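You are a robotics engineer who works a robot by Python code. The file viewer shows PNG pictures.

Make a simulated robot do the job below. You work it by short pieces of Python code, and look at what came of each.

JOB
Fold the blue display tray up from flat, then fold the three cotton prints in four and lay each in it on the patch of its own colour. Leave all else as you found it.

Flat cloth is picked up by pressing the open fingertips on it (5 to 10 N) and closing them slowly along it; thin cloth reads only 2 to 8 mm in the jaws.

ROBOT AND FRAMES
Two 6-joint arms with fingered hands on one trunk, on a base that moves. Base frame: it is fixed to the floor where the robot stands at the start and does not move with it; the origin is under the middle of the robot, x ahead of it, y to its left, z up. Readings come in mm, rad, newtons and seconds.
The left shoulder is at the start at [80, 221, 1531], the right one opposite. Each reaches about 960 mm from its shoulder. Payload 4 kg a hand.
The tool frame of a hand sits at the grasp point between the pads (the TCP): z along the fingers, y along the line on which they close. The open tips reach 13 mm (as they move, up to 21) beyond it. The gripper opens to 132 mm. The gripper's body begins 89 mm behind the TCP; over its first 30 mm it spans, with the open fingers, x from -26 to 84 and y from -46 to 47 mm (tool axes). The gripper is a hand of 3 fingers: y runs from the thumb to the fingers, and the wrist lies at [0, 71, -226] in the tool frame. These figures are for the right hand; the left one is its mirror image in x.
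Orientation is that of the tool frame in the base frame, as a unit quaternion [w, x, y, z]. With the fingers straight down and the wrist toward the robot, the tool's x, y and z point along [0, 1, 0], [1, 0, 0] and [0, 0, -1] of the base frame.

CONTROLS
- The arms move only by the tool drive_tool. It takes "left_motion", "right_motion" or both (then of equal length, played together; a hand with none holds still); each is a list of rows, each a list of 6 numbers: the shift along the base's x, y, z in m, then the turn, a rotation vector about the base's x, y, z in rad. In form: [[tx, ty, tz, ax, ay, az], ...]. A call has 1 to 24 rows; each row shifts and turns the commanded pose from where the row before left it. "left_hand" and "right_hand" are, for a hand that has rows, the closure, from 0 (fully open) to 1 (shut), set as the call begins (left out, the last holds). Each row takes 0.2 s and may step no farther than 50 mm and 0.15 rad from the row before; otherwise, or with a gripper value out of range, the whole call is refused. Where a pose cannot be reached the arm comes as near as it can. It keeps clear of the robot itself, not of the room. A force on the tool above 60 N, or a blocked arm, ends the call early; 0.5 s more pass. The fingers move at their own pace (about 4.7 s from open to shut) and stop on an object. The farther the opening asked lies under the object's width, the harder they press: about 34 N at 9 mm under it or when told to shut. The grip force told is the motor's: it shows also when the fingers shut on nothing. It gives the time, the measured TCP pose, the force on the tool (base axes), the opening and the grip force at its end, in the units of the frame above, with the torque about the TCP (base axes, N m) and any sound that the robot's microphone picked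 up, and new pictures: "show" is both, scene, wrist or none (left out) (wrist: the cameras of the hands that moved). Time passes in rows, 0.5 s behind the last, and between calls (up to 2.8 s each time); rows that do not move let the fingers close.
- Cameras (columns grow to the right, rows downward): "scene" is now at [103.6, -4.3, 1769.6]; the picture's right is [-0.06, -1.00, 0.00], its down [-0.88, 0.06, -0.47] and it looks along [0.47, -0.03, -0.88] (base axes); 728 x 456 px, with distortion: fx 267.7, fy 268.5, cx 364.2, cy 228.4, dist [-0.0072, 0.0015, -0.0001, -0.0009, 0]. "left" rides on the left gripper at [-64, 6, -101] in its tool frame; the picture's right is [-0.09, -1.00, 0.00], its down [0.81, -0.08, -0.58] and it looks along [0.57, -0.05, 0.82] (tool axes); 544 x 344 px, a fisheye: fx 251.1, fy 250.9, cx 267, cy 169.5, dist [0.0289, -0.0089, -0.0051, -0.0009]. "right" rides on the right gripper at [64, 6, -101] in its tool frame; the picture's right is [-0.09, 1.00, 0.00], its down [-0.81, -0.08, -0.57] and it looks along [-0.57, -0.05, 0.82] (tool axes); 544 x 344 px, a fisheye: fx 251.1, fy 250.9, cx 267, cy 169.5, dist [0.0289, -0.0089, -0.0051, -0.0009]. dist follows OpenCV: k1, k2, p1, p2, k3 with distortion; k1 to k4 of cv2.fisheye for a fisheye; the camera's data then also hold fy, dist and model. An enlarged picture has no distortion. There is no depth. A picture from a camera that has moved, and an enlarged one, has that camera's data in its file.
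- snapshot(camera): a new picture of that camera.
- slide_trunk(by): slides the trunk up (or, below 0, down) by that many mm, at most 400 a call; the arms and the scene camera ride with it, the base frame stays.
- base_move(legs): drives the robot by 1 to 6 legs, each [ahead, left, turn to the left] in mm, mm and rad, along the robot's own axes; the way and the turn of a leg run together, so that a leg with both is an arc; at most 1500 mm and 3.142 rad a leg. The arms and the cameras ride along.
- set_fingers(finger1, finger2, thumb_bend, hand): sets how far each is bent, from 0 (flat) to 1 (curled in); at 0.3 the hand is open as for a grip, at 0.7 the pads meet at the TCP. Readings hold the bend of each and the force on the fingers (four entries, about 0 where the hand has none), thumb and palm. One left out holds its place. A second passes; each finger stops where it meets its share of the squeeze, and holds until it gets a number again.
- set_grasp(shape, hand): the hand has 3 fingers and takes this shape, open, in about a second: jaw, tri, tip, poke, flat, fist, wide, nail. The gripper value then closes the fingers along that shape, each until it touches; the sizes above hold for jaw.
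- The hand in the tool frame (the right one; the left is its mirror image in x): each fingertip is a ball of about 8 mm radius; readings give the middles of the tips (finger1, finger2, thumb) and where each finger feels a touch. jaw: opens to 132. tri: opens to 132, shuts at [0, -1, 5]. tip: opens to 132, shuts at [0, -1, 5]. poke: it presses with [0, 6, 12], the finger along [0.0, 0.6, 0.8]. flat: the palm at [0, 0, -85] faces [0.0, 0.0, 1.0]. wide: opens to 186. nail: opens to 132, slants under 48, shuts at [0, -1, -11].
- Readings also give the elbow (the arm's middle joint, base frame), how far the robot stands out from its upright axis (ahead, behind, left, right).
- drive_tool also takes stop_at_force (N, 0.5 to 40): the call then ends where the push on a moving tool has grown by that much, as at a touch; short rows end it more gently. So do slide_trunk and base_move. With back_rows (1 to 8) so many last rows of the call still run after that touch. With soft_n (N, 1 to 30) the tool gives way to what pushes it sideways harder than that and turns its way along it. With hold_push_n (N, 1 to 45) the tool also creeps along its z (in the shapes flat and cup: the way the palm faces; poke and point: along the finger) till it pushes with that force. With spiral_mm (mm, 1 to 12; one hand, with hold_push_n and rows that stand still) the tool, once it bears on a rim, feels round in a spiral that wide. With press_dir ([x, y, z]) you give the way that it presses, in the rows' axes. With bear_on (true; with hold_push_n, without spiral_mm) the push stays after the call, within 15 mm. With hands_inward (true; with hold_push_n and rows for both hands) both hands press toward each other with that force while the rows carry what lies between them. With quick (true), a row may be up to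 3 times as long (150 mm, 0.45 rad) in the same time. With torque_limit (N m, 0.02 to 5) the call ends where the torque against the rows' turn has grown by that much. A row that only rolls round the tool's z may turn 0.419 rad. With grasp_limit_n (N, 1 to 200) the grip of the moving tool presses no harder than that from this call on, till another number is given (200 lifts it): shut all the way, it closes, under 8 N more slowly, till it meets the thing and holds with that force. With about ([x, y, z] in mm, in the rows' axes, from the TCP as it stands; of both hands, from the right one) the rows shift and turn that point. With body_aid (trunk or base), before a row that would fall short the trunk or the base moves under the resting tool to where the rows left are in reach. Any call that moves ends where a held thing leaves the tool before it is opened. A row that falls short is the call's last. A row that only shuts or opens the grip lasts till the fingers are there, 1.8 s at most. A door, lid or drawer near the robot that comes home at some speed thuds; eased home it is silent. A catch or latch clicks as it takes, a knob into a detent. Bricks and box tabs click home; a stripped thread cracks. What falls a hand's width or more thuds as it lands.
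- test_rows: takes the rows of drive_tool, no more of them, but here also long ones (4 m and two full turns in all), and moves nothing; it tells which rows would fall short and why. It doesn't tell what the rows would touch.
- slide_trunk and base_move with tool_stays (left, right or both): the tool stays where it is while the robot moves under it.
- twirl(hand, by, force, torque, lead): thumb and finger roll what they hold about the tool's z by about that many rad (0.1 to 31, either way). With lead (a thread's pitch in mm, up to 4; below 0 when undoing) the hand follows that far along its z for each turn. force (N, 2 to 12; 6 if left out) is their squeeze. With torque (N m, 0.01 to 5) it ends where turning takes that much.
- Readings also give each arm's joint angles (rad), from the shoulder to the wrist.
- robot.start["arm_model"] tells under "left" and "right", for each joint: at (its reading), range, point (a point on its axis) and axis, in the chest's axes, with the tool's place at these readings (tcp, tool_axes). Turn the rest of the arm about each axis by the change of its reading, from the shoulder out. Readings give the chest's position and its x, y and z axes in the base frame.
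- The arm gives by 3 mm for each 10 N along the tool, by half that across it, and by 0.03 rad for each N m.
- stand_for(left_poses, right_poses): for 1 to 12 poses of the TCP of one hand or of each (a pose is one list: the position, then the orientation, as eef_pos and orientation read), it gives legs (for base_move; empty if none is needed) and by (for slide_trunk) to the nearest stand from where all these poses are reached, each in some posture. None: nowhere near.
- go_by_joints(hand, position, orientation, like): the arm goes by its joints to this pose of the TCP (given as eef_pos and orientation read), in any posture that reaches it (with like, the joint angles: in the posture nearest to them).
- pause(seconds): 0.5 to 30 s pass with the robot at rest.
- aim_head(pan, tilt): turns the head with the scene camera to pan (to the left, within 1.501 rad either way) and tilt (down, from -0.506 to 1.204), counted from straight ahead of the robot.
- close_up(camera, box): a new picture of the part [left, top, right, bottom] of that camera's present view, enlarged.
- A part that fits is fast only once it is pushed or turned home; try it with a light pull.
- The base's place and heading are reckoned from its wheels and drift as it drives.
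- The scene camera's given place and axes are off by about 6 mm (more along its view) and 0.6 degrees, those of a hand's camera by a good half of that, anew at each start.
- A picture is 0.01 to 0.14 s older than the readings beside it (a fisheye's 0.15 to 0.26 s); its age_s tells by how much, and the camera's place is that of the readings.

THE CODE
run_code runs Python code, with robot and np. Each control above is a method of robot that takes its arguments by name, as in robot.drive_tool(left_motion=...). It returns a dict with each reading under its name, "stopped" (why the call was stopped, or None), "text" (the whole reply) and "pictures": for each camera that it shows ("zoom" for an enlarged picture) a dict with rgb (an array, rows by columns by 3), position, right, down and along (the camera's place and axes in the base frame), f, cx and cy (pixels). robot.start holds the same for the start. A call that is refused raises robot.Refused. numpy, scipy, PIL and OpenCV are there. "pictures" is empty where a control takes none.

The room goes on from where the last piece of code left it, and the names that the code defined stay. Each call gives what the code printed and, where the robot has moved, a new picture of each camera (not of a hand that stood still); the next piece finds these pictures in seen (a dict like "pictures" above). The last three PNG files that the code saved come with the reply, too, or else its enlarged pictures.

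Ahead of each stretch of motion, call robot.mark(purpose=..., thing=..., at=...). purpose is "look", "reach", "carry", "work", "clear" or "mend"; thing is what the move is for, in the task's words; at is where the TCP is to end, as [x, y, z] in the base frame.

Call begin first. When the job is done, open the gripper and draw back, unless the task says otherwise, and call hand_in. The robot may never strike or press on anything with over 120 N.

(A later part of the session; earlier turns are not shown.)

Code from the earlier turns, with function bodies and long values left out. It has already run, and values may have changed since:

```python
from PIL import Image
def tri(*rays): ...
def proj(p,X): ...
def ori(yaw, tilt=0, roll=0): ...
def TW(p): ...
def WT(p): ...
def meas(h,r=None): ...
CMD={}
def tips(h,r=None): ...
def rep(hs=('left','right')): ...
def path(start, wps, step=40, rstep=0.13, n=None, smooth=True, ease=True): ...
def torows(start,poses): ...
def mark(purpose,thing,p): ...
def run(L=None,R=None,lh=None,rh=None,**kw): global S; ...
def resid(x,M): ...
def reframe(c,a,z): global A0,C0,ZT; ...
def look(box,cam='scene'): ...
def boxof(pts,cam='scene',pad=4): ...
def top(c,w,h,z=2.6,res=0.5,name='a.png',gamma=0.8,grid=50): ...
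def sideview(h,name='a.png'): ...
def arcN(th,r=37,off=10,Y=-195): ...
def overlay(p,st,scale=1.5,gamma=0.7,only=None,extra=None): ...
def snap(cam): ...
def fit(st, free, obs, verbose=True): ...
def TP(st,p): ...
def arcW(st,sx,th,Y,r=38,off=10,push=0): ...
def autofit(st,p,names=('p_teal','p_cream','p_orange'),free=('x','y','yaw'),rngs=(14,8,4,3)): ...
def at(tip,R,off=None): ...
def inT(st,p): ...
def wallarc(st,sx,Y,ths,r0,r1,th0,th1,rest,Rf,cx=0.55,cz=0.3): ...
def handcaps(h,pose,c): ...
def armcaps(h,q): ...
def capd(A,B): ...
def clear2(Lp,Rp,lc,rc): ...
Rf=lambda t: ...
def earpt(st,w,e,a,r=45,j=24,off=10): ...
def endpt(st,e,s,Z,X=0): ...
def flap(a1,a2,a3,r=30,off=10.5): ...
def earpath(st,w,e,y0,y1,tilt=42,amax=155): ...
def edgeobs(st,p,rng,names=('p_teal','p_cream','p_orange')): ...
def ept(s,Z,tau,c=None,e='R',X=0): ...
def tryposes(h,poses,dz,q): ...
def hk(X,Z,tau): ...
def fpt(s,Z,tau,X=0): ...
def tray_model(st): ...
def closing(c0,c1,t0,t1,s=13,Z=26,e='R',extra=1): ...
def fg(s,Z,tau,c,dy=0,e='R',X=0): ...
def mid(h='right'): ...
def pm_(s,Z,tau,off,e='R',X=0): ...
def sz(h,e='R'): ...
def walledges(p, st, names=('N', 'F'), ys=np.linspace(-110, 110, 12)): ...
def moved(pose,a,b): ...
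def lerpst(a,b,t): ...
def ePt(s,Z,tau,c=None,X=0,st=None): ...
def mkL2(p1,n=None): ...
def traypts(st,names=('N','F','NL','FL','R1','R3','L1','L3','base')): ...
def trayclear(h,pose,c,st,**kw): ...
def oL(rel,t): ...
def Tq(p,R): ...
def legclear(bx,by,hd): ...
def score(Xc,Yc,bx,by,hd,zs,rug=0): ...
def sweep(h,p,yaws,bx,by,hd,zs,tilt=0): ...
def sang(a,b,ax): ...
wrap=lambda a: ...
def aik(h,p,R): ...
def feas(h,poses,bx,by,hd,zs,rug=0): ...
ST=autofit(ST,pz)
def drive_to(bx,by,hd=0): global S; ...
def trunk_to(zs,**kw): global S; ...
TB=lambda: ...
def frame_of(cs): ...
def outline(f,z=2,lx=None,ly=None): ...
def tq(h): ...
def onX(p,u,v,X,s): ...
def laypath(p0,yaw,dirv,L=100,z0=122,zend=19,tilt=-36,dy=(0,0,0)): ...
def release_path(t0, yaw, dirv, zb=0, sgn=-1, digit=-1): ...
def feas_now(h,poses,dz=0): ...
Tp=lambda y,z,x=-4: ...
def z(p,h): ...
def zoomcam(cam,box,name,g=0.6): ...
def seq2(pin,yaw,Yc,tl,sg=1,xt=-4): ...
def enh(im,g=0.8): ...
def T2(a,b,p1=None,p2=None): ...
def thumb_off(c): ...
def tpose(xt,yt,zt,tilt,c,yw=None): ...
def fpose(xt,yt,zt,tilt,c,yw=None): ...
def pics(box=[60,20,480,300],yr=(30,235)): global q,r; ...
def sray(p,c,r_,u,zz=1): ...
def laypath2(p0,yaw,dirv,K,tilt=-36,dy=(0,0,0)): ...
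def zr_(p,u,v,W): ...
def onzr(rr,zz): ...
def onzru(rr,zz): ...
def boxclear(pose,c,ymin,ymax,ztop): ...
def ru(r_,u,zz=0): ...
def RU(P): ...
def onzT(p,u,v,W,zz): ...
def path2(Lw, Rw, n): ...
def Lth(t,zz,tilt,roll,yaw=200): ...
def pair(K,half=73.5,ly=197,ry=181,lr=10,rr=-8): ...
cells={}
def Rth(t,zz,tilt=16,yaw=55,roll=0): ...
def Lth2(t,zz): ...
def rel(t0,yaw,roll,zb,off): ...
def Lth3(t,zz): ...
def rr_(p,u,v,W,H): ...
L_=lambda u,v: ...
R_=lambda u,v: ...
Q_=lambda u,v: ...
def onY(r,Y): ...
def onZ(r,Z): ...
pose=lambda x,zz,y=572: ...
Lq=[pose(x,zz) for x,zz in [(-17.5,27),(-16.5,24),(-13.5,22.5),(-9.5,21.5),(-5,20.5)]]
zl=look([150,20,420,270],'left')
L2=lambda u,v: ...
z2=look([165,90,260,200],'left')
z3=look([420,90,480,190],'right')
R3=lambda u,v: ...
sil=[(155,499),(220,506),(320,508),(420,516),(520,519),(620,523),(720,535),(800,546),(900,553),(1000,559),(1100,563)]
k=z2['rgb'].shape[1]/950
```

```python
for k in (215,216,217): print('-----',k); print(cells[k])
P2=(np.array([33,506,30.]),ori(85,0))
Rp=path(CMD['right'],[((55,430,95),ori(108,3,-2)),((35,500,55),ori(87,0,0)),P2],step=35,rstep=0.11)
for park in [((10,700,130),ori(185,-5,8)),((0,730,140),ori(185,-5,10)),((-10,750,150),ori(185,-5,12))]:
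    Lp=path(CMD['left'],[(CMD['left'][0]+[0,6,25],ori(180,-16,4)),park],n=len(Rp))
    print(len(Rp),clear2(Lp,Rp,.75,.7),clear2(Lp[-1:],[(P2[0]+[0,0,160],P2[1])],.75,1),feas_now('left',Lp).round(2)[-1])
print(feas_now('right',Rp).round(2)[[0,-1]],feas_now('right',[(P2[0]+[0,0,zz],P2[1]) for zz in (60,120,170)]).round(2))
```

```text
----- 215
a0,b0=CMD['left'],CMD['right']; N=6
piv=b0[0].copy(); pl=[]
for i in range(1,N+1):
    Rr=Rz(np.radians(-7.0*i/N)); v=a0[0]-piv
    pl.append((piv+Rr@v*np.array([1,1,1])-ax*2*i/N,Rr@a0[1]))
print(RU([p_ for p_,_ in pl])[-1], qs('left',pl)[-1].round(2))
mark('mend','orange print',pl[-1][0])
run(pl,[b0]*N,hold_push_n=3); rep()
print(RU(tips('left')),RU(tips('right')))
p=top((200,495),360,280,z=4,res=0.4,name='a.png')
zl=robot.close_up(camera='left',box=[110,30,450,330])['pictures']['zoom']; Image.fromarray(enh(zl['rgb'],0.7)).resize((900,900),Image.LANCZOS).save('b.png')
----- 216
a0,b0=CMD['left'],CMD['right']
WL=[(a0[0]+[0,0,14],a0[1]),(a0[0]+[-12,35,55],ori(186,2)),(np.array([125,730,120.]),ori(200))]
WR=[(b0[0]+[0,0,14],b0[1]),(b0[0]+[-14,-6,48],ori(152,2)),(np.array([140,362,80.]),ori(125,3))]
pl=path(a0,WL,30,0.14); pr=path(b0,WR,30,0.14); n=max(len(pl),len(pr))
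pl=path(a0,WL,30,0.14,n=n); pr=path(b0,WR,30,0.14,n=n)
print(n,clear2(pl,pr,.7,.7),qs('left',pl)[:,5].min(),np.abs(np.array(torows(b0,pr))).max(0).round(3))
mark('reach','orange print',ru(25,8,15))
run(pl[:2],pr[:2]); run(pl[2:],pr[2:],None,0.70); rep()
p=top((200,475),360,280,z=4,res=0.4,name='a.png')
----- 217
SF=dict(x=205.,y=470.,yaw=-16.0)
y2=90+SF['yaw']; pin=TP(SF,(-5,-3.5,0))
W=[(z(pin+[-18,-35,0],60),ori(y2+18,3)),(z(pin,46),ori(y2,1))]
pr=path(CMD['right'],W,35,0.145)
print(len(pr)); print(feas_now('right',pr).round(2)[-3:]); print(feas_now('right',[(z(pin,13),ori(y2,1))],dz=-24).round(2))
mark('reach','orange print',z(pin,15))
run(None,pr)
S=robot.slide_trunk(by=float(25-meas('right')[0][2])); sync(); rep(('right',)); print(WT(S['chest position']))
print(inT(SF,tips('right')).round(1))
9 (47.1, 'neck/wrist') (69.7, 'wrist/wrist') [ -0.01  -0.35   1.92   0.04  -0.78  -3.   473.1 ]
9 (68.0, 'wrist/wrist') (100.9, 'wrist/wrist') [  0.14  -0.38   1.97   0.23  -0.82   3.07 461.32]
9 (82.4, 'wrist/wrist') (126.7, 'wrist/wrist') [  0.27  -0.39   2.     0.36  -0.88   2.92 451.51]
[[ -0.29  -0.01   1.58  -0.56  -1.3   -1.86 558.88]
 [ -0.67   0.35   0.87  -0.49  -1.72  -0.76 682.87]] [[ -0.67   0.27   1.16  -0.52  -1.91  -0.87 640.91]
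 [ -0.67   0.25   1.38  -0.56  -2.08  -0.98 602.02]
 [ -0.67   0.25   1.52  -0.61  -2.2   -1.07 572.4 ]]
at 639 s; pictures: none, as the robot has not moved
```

```python
park=((10,705,130),ori(198,-8,8))
P2=(np.array([33,506,32.]),ori(85,0))
Rp=path(CMD['right'],[((55,430,95),ori(108,3,-2)),((35,500,58),ori(87,0,0)),P2],step=35,rstep=0.11)
Lp=path(CMD['left'],[(CMD['left'][0]+[0,3,24],ori(181,-17,4)),park],n=7); Lp=Lp+[Lp[-1]]*(len(Rp)-7)
print(len(Rp),clear2(Lp,Rp,.75,.7),clear2(Lp[-1:],[(P2[0]+[0,0,160],P2[1])],.75,1),feas_now('left',Lp).round(2)[-1],np.abs(np.array(torows(CMD['left'],Lp))).max(0).round(3))
for ro in (-12,12): print(ro,feas_now('right',[(z(P2[0],175),ori(85,0,ro))]).round(2))
mark('reach','orange print',z(P2[0],15)); run(L=Lp,R=Rp,rh=0.70); rep(); print(tips('right').round(1))
zr=look([110,20,430,290],'right'); Image.fromarray(enh(zr['rgb'],0.7)).resize((900,900),Image.LANCZOS).save('c.png')
ps=top((45,508),320,200,z=3,res=0.33,name='a.png')
```

```text
10 (57.9, 'body/wrist') (64.3, 'wrist/wrist') [ -0.1   -0.38   1.93  -0.32  -0.75  -2.52 471.12] [0.01 0.03 0.02 0.03 0.02 0.05]
-12 [[ -0.74   0.15   1.56  -0.67  -2.06  -0.89 563.74]]
12 [[ -0.61   0.35   1.29  -0.5   -2.2   -1.14 618.33]]
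t 642.1 stopped: None
  left p [  9.3 705.3 130.8] cmd-p [ 0.7 -0.3 -0.8] drot [-0.0, -0.005, -0.001] F [-0.2 -1.2  0.3] open 33.8 grip 0.0 ff [0.0, 0.0, 0.1, 0.1, 0.0, 0.0] q [-0.1  -0.39  1.95 -0.32 -0.76 -2.52]
  right p [ 32.8 506.2  31.7] cmd-p [ 0.2 -0.2  0.3] drot [0.001, -0.004, -0.003] F [0.7 0.4 0.1] open 39.6 grip 0.1 ff [0.0, 0.0, 0.0, 0.1, 0.0, 0.1] q [-0.67  0.33  0.9  -0.49 -1.74 -0.77]
[[ 23.5 534.   26.3]
 [ 47.  532.9  26.3]
 [ 30.  477.4  27.8]]
at 642 s; pictures: scene, right, left, c.png, a.png
```

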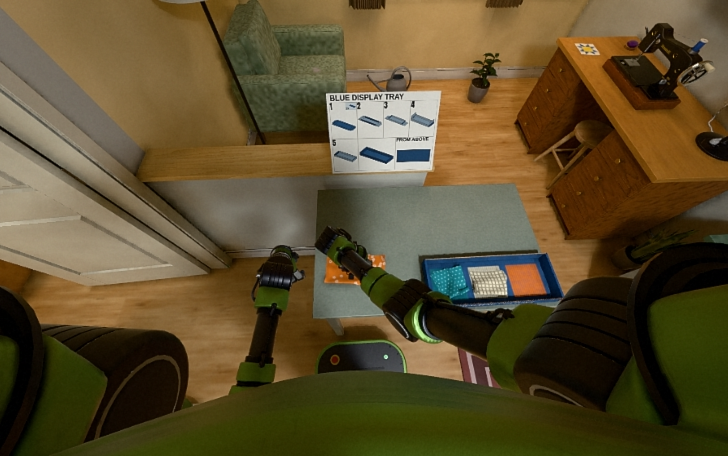

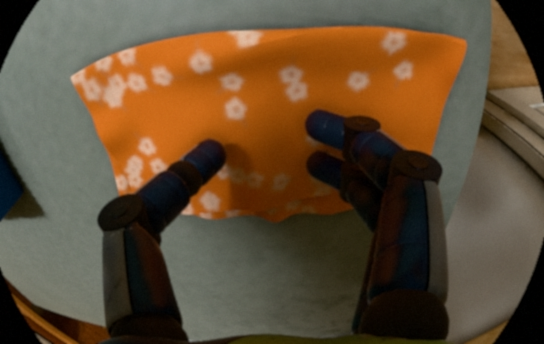

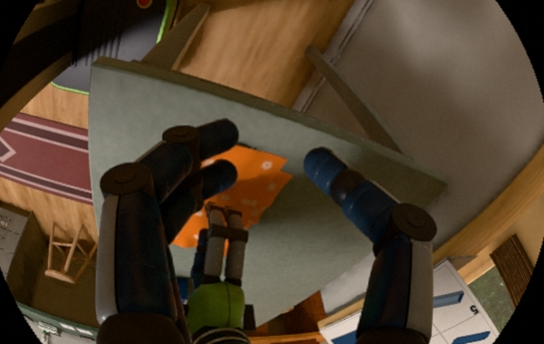

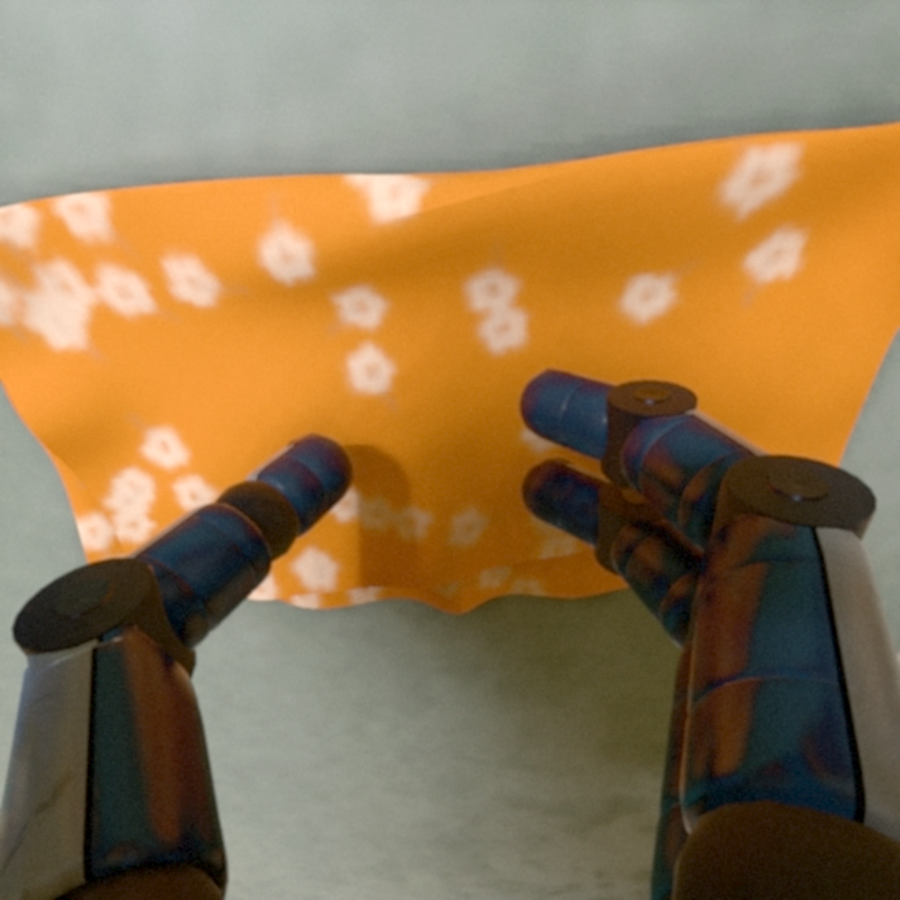

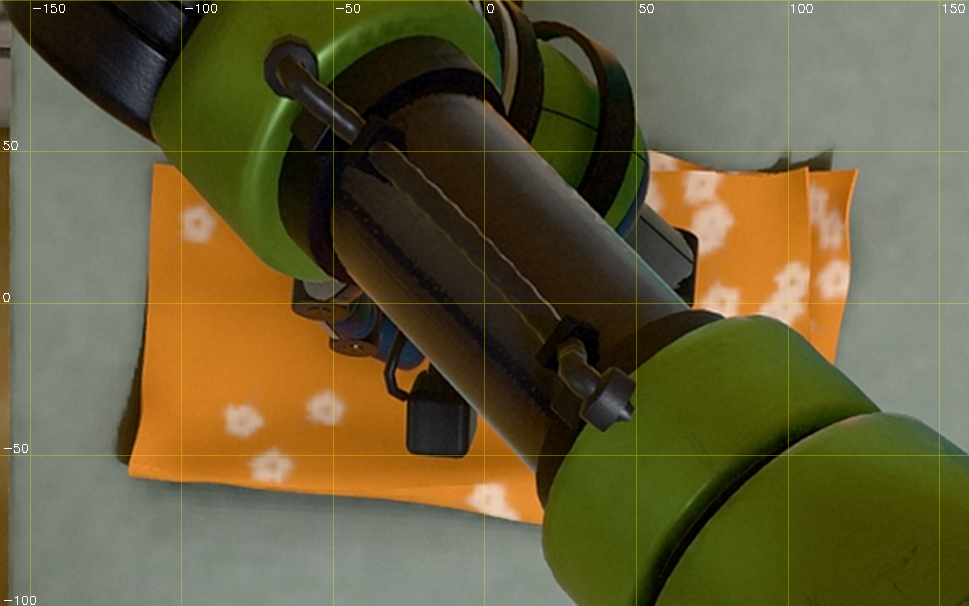

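```python
c=CMD['right']; Rm=ori(85,1.2)
run(None,[(z(c[0],23),Rm),(z(c[0],17),Rm)])
run(None,[CMD['right']]*5,hold_push_n=10); rep(('right',)); print(tips('right').round(1))
mark('work','orange print',CMD['right'][0])
run(None,[CMD['right']]*10,None,1,hold_push_n=10,grasp_limit_n=20); rep(('right',)); print(tips('right').round(1))
zr=look([130,20,410,270],'right'); Image.fromarray(enh(zr['rgb'],0.7)).resize((900,900),Image.LANCZOS).save('c.png')
zl=look([170,130,310,270],'left'); Image.fromarray(enh(zl['rgb'],0.7)).resize((900,900),Image.LANCZOS).save('b.png')
ps=top((45,508),320,200,z=3,res=0.33,name='a.png')
```

```text
t 644.5 stopped: None
  >> left_mean force: [0.1, -1.09, 0.35]
  >> right_mean force: [-0.87, -0.99, 9.08]
  right p [ 33.1 506.   15.3] cmd-p [0. 0. 0.] drot [0.0, 0.0, 0.0] F [-1.2 -1.4 11.7] open 39.8 grip 0.0 ff [0.0, 0.1, 0.0, 0.1, 0.0, 0.1] q [-0.67  0.36  0.81 -0.48 -1.67 -0.74]
[[ 22.9 535.3  10.7]
 [ 47.3 532.8  10.4]
 [ 30.3 477.3  11.1]]
t 648.7 stopped: None
  >> left_mean force: [0.12, -1.07, 0.34]
  >> right_mean force: [-1.12, 0.59, 9.21]
  right p [ 33.4 507.2  14.2] cmd-p [0. 0. 0.] drot [0.0, 0.0, 0.0] F [-1.5  1.2 10. ] open 5.8 grip 19.9 ff [0.1, 0.0, 0.0, 0.1, 0.0, 0.0] q [-0.67  0.36  0.81 -0.48 -1.66 -0.74]
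[[ 22.4 515.3  10.1]
 [ 45.6 512.4   9.7]
 [ 32.5 496.   10.8]]
at 649 s; pictures: scene, right, c.png, b.png, a.png
```

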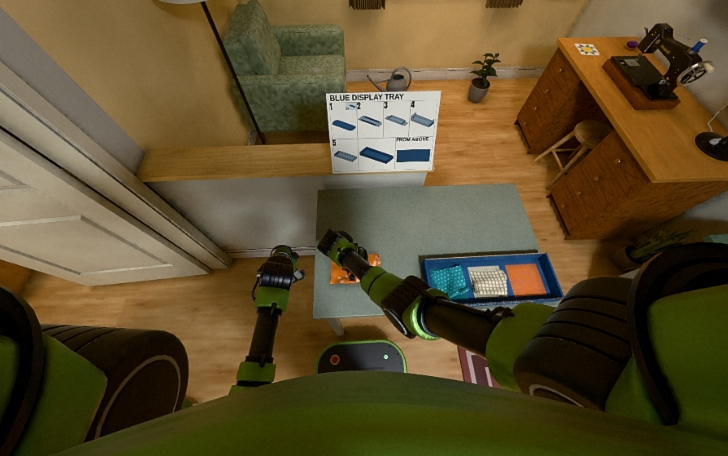

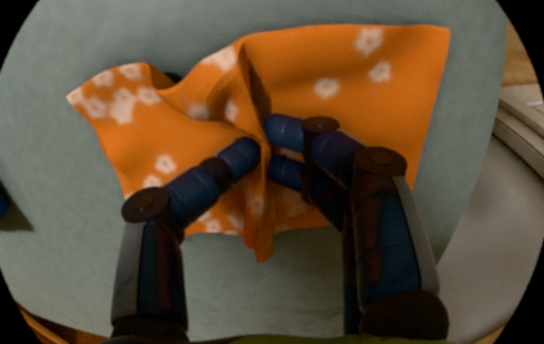

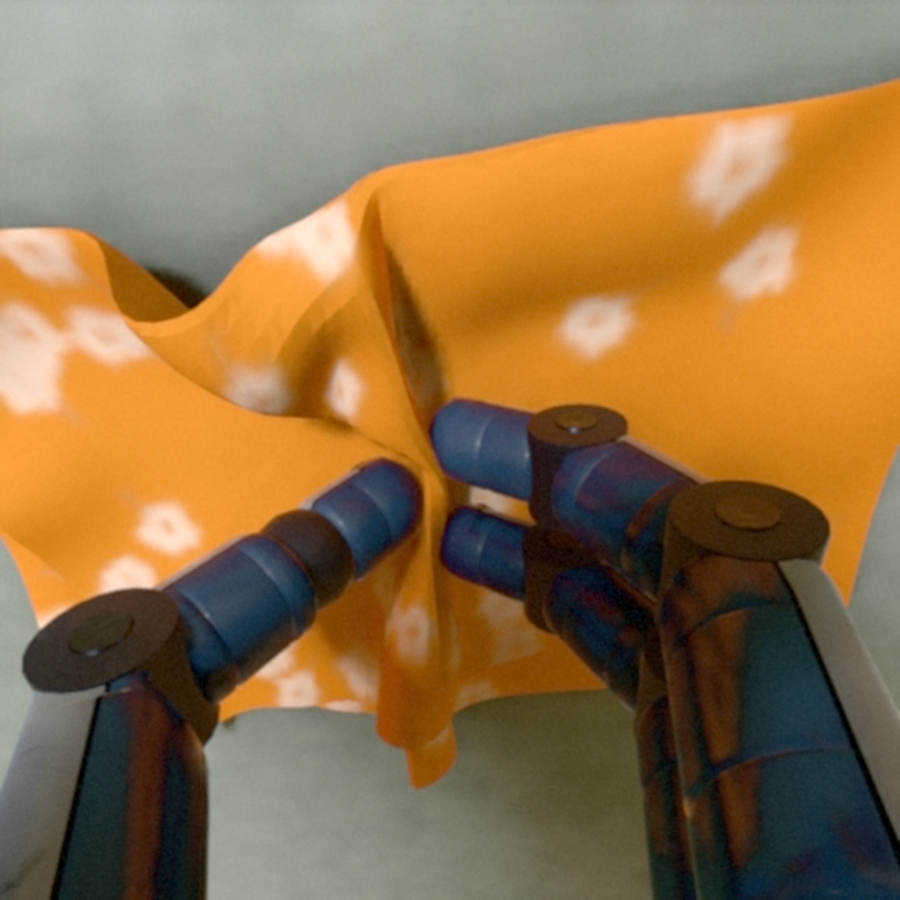

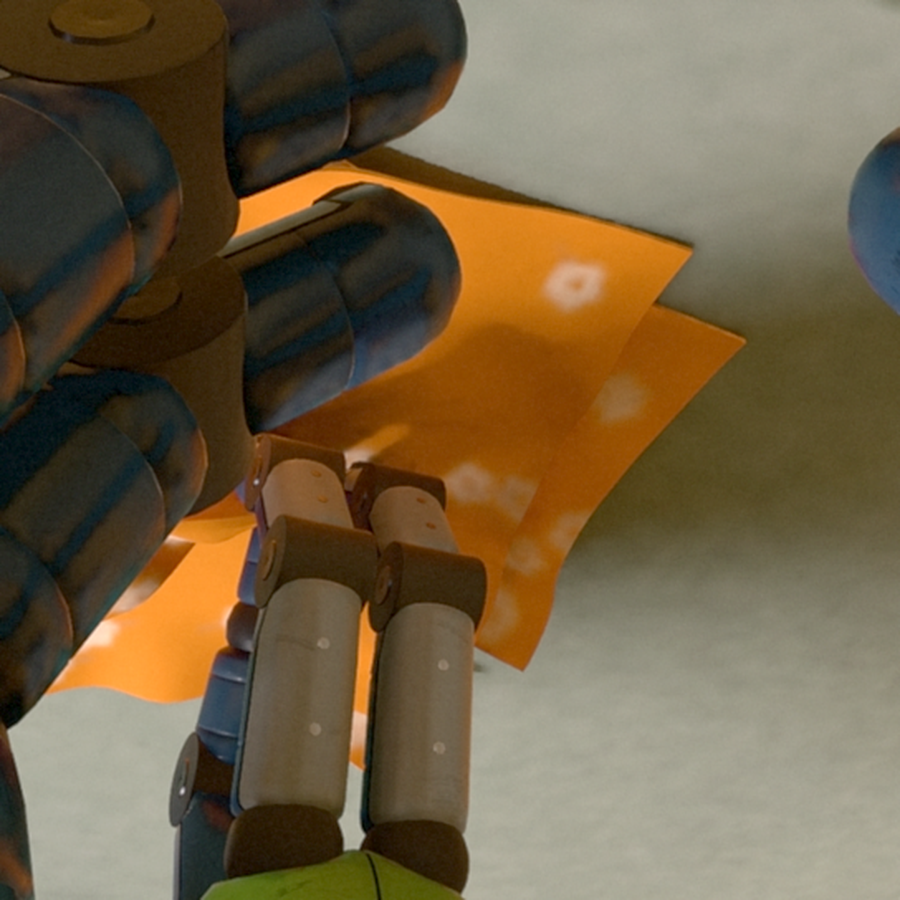

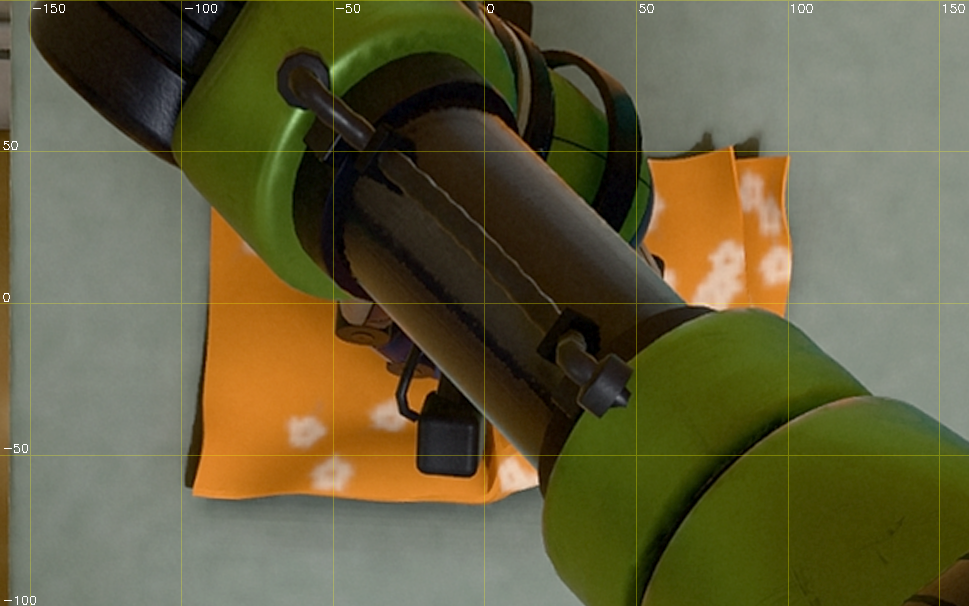

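```python
print('bottom-left corner before',onZ(rr_(zl,745,342,900,900),1.5),'top',onZ(rr_(zl,692,248,900,900),1.5))
c=CMD['right']; p0=z(c[0],0)
mark('carry','orange print',TP(ST,(-10,-100,25)))
run(None,path(c,[(z(p0,68),ori(85,1,-4))],step=14)); rep(('right',))
zr=look([110,20,430,290],'right'); Image.fromarray(enh(zr['rgb'],0.7)).resize((900,900),Image.LANCZOS).save('c.png')
zl=look([170,130,310,270],'left'); Image.fromarray(enh(zl['rgb'],0.7)).resize((900,900),Image.LANCZOS).save('b.png')
```

```text
bottom-left corner before [111.2 577.4   1.5] top [ 87.  599.5   1.5]
t 650.2 stopped: None
  right p [ 32.5 506.1  64.2] cmd-p [0.8 1.1 3.8] drot [0.005, 0.0, -0.002] F [-0.1 -0.2 -0.2] open 5.5 grip 20.2 ff [0.0, 0.0, 0.0, 0.0, 0.0, 0.1] q [-0.69  0.24  1.14 -0.53 -1.83 -0.78]
at 651 s; pictures: scene, right, c.png, b.png
```

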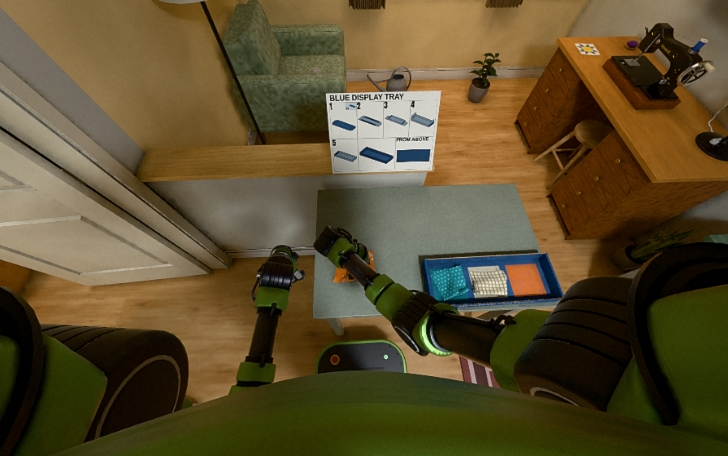

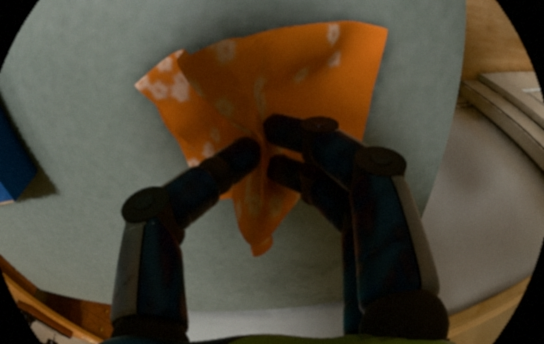

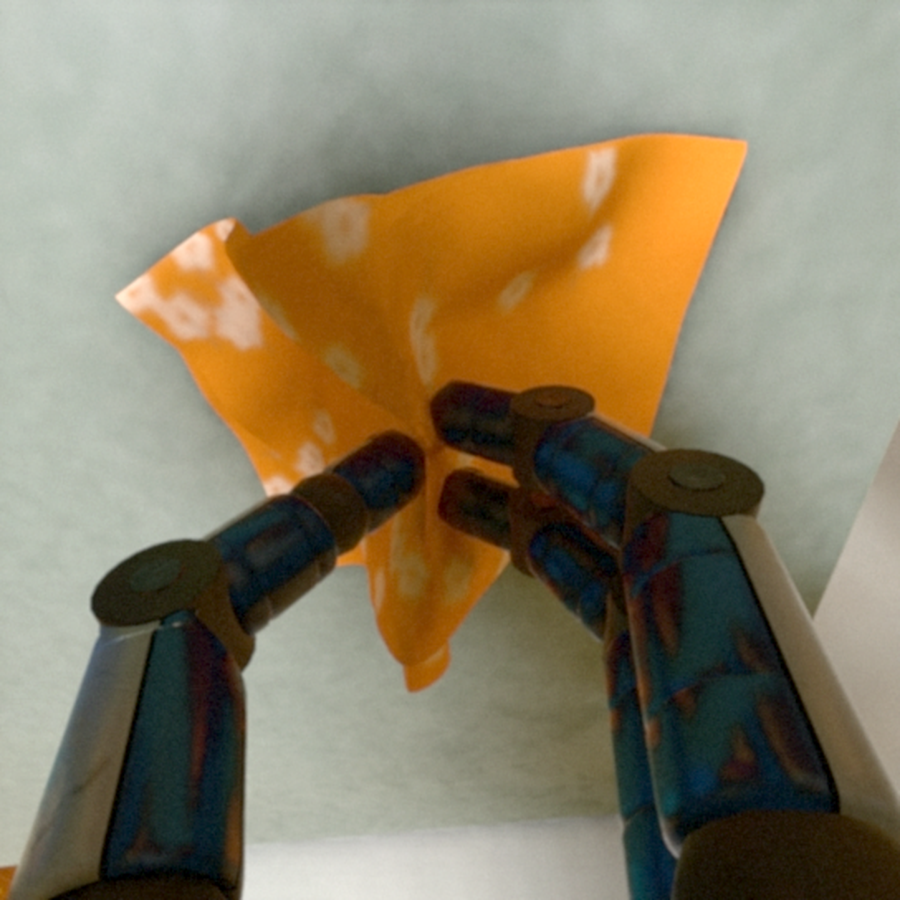

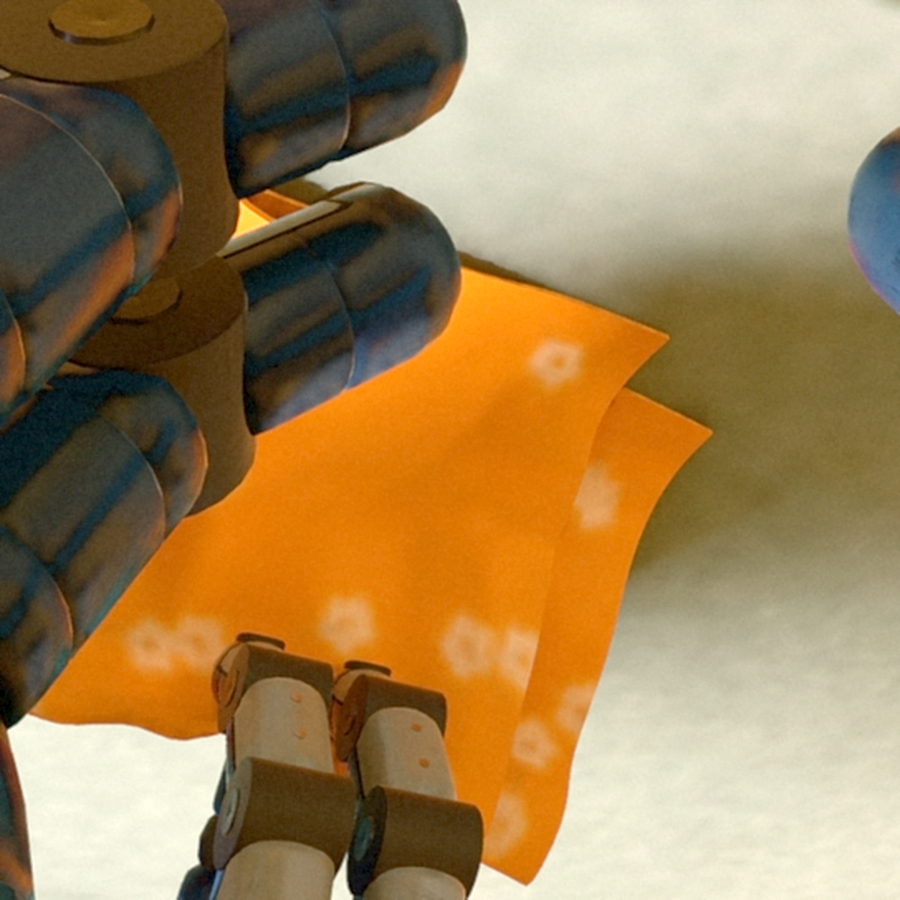

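```python
print('bottom-left corner',onZ(rr_(zl,712,431,900,900),1.5),'top',onZ(rr_(zl,669,336,900,900),1.5))
print([j['range'] for j in robot.start['arm_model']['right']['joints']] if 'joints' in robot.start['arm_model']['right'] else robot.start['arm_model']['right'])
for p_,R__ in [((33,506,130),ori(85,0,-8)),((33,506,130),ori(85,-8,-8)),((33,506,130),ori(85,8,-8)),((40,480,160),ori(85,0,-8)),((40,480,160),ori(85,8,-8)),((60,440,170),ori(85,0,-6)),((60,440,170),ori(85,6,-6)),((60,380,180),ori(85,0,-4)),((40,250,190),ori(86,0,0)),((0,60,205),ori(88,-8,0))]:
    print(p_,feas_now('right',[(np.array(p_,float),R__)]).round(2))
```

```text
bottom-left corner [118.1 547.6   1.5] top [ 94.1 574.1   1.5]
{'at': [0.11624, 0.68015, 0.0, 0.65275, -0.08221, -2.02458, -0.12549], 'range': [[-1.8675, 1.8675], [-1.15192, 2.16421], [0.0, 0.0], [0.03491, 2.56563], [-2.86234, 2.86234], [-2.00713, 2.00713], [-3.00197, 3.00197]], 'point': [[73.9, -220.9, 104.0], [74.3, -220.9, 0.4], [144.9, -229.1, -86.8], [338.9, -251.6, -266.3], [435.9, -262.9, -328.6], [660.6, -289.1, -382.5], [615.9, -289.1, -436.4]], 'axis': [[0.0037, 0.0, -1.0], [-0.116, -0.9932, -0.0004], [0.0, 0.0, 0.0], [-0.116, -0.9932, -0.0004], [0.9662, -0.1127, -0.232], [-0.0967, -0.9921, 0.0795], [-0.6385, 0.0005, -0.7696]], 'slides': [False, False, False, False, False, False, False], 'tcp': [591.1, -289.0, -608.5], 'tool_axes': [[0.0003, 1.0, 0.0004], [1.0, -0.0003, 0.0056], [0.0056, 0.0004, -1.0]]}
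(33, 506, 130) [[ -0.72   0.19   1.39  -0.6   -1.98  -0.85 598.74]]
(33, 506, 130) [[ -0.76   0.26   1.26  -0.68  -2.05  -0.82 624.42]]
(33, 506, 130) [[ -0.67   0.12   1.5   -0.51  -1.9   -0.88 576.35]]
(40, 480, 160) [[ -0.66   0.15   1.53  -0.65  -2.03  -0.96 570.82]]
(40, 480, 160) [[ -0.61   0.09   1.62  -0.54  -1.95  -0.98 549.17]]
(60, 440, 170) [[ -0.55   0.15   1.56  -0.67  -2.01  -1.1  563.73]]
(60, 440, 170) [[ -0.5    0.11   1.62  -0.58  -1.95  -1.11 548.77]]
(60, 380, 180) [[ -0.41   0.1    1.66  -0.7   -1.98  -1.26 540.61]]
(40, 250, 190) [[ -0.1   -0.     1.81  -0.72  -1.85  -1.6  504.2 ]]
(0, 60, 205) [[  0.35  -0.06   1.87  -0.79  -1.51  -1.97 486.47]]
at 651 s; pictures: none, as the robot has not moved
```

```python
W=[((33,506,105),ori(85,5,-4)),((34,502,140),ori(85,10,-5)),((40,455,165),ori(85,10,-4)),((50,385,178),ori(85,6,-2))]
pr1=path(CMD['right'],W,step=22,rstep=0.1); print(len(pr1),feas_now('right',pr1).round(2)[:,4])
assert np.abs(feas_now('right',pr1)[:,4]).max()<1.995
run(None,pr1); rep(('right',))
m=meas('right')[0]
zr=look([130,20,410,290],'right'); Image.fromarray(enh(zr['rgb'],0.7)).resize((900,900),Image.LANCZOS).save('c.png')
ls=snap('left'); uv=proj(ls,TW(m-[0,0,60]))[0]; print(uv)
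zl=look([int(uv[0]-70),int(min(344-130,uv[1]-65)),int(uv[0]+70),int(min(344,uv[1]+65))],'left'); Image.fromarray(enh(zl['rgb'],0.7)).resize((900,900),Image.LANCZOS).save('b.png')
zq=look(boxof([(m[0]+i*90,m[1]+j*90,zz) for i in(-1,1) for j in (-1,1) for zz in (30,190)])); Image.fromarray(enh(zq['rgb'])).save('a.png')
```

```text
10 [-1.85 -1.88 -1.91 -1.93 -1.95 -1.96 -1.97 -1.97 -1.97 -1.97]
t 657.0 stopped: None
  right p [ 49.5 384.  174.2] cmd-p [0.5 1.  3.8] drot [0.0, -0.0, -0.003] F [ 0.2  0.6 -0.1] open 5.5 grip 20.0 ff [0.1, 0.1, 0.0, 0.1, 0.0, 0.0] q [-0.38  0.05  1.72 -0.59 -1.96 -1.28]
[203.83 312.61]
at 659 s; pictures: scene, right, c.png, b.png, a.png
```

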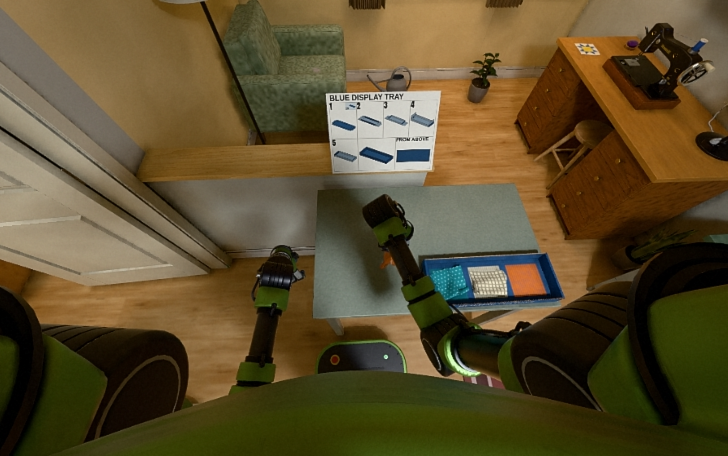

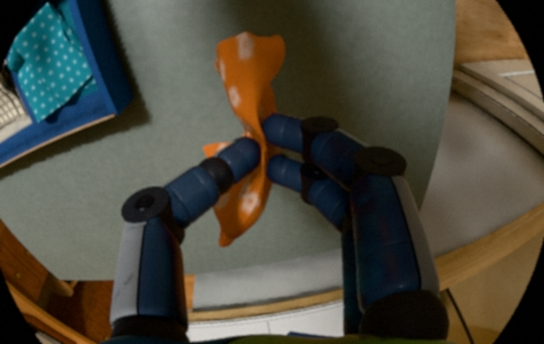

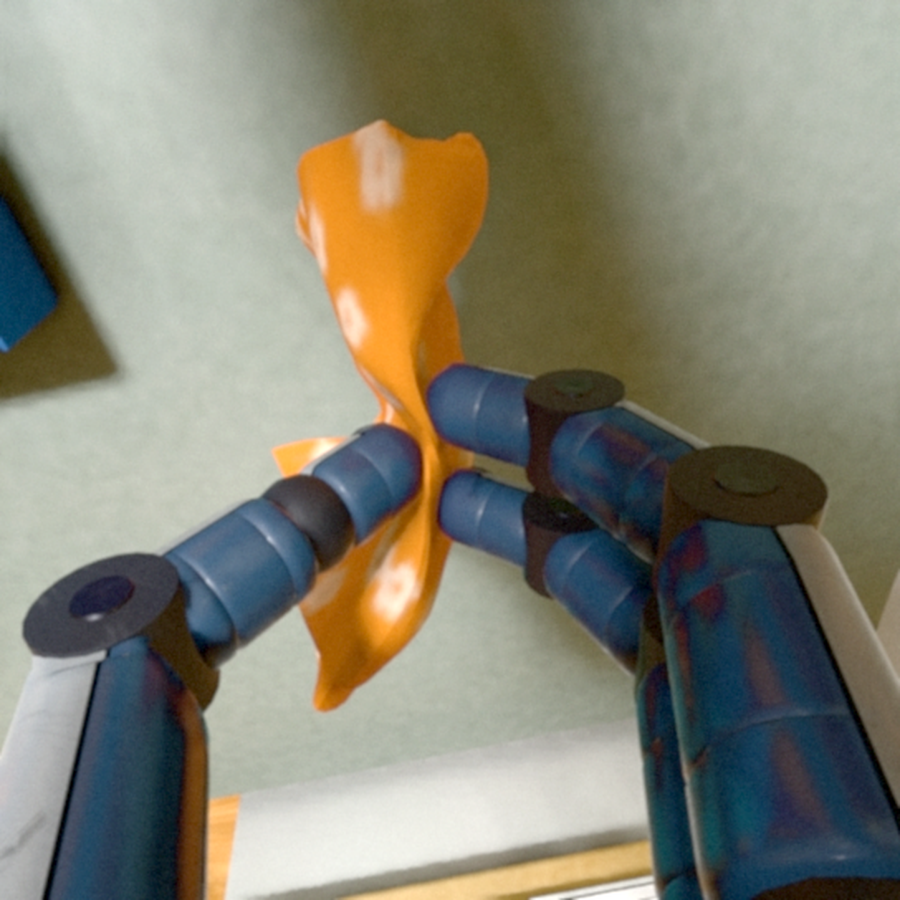

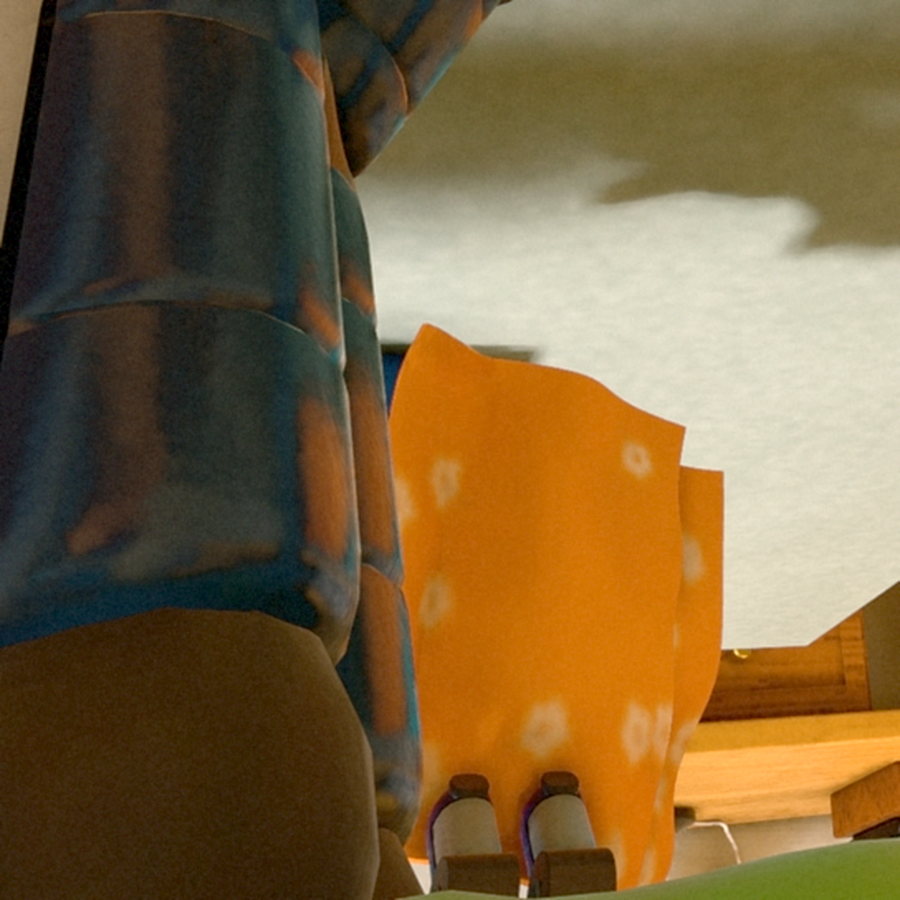

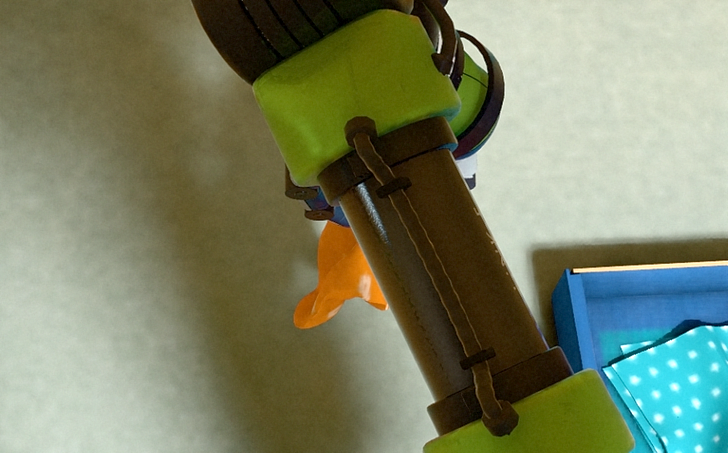

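```python
Lc=lambda u,v: rr_(zl,u,v,900,900); Rc_=lambda u,v: rr_(zr,u,v,900,900); Qc=lambda u,v: rr_(zq,u,v,*zq['rgb'].shape[1::-1])
for nm,uv in [('near corner',(427,325)),('top far',(685,428)),('bottom far',(723,471)),('mid edge',(590,378)),('near edge',(392,420))]:
    print(nm,[(onY(Lc(*uv),m[1]+dy)-m).round(0).tolist() for dy in (-10,10,30)])
for nm,rs in [('gusset left',(Rc_(470,133),Qc(297,322))),('gusset mid',(Rc_(381,122),Qc(355,297))),('gusset right',(Rc_(303,160),Qc(385,308)))]:
    x,e=tri(*rs); print(nm,(WT(x)-m).round(0),e)
o,d=Rc_(273,447); print([(WT(o+d*s_)-m).round(0).tolist() for s_ in (160,180,200,220)])
o,d=Rc_(325,708); print([(WT(o+d*s_)-m).round(0).tolist() for s_ in (150,170,190,210)])
o,d=Rc_(299,215); print([(WT(o+d*s_)-m).round(0).tolist() for s_ in (150,170,190,210)])
z3=look([195,20,305,150],'right'); Image.fromarray(enh(z3['rgb'],0.8)).resize((1000,1000),Image.LANCZOS).save('c.png')
z4=look(boxof([(m[0]+i,m[1]+j,zz) for i in(-75,0) for j in (-45,45) for zz in (90,170)])); Image.fromarray(enh(z4['rgb'],1.1)).resize((1456,912),Image.LANCZOS).save('a.png')
z5=look([0,0,200,200],'right'); Image.fromarray(enh(z5['rgb'],0.7)).resize((900,900),Image.LANCZOS).save('b.png')
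```

```text
near corner [[-32.0, -10.0, -129.0], [-34.0, 10.0, -121.0], [-37.0, 30.0, -112.0]]
top far [[53.0, -10.0, -101.0], [46.0, 10.0, -94.0], [39.0, 30.0, -86.0]]
bottom far [[66.0, -10.0, -88.0], [58.0, 10.0, -82.0], [51.0, 30.0, -75.0]]
mid edge [[21.0, -10.0, -115.0], [16.0, 10.0, -107.0], [11.0, 30.0, -99.0]]
near edge [[-38.0, -10.0, -101.0], [-40.0, 10.0, -93.0], [-43.0, 30.0, -86.0]]
gusset left [ -39.   28. -103.] [2.3, 2.3]
gusset mid [-55.   3. -21.] [2.0, 2.0]
gusset right [-49. -16. -55.] [0.2, 0.2]
[[7.0, -40.0, -34.0], [16.0, -44.0, -51.0], [25.0, -49.0, -68.0], [35.0, -54.0, -85.0]]
[[47.0, -37.0, 13.0], [63.0, -42.0, 1.0], [78.0, -46.0, -11.0], [94.0, -51.0, -22.0]]
[[-41.0, -19.0, -44.0], [-37.0, -22.0, -64.0], [-33.0, -24.0, -83.0], [-30.0, -26.0, -103.0]]
at 664 s; pictures: c.png, a.png, b.png
```

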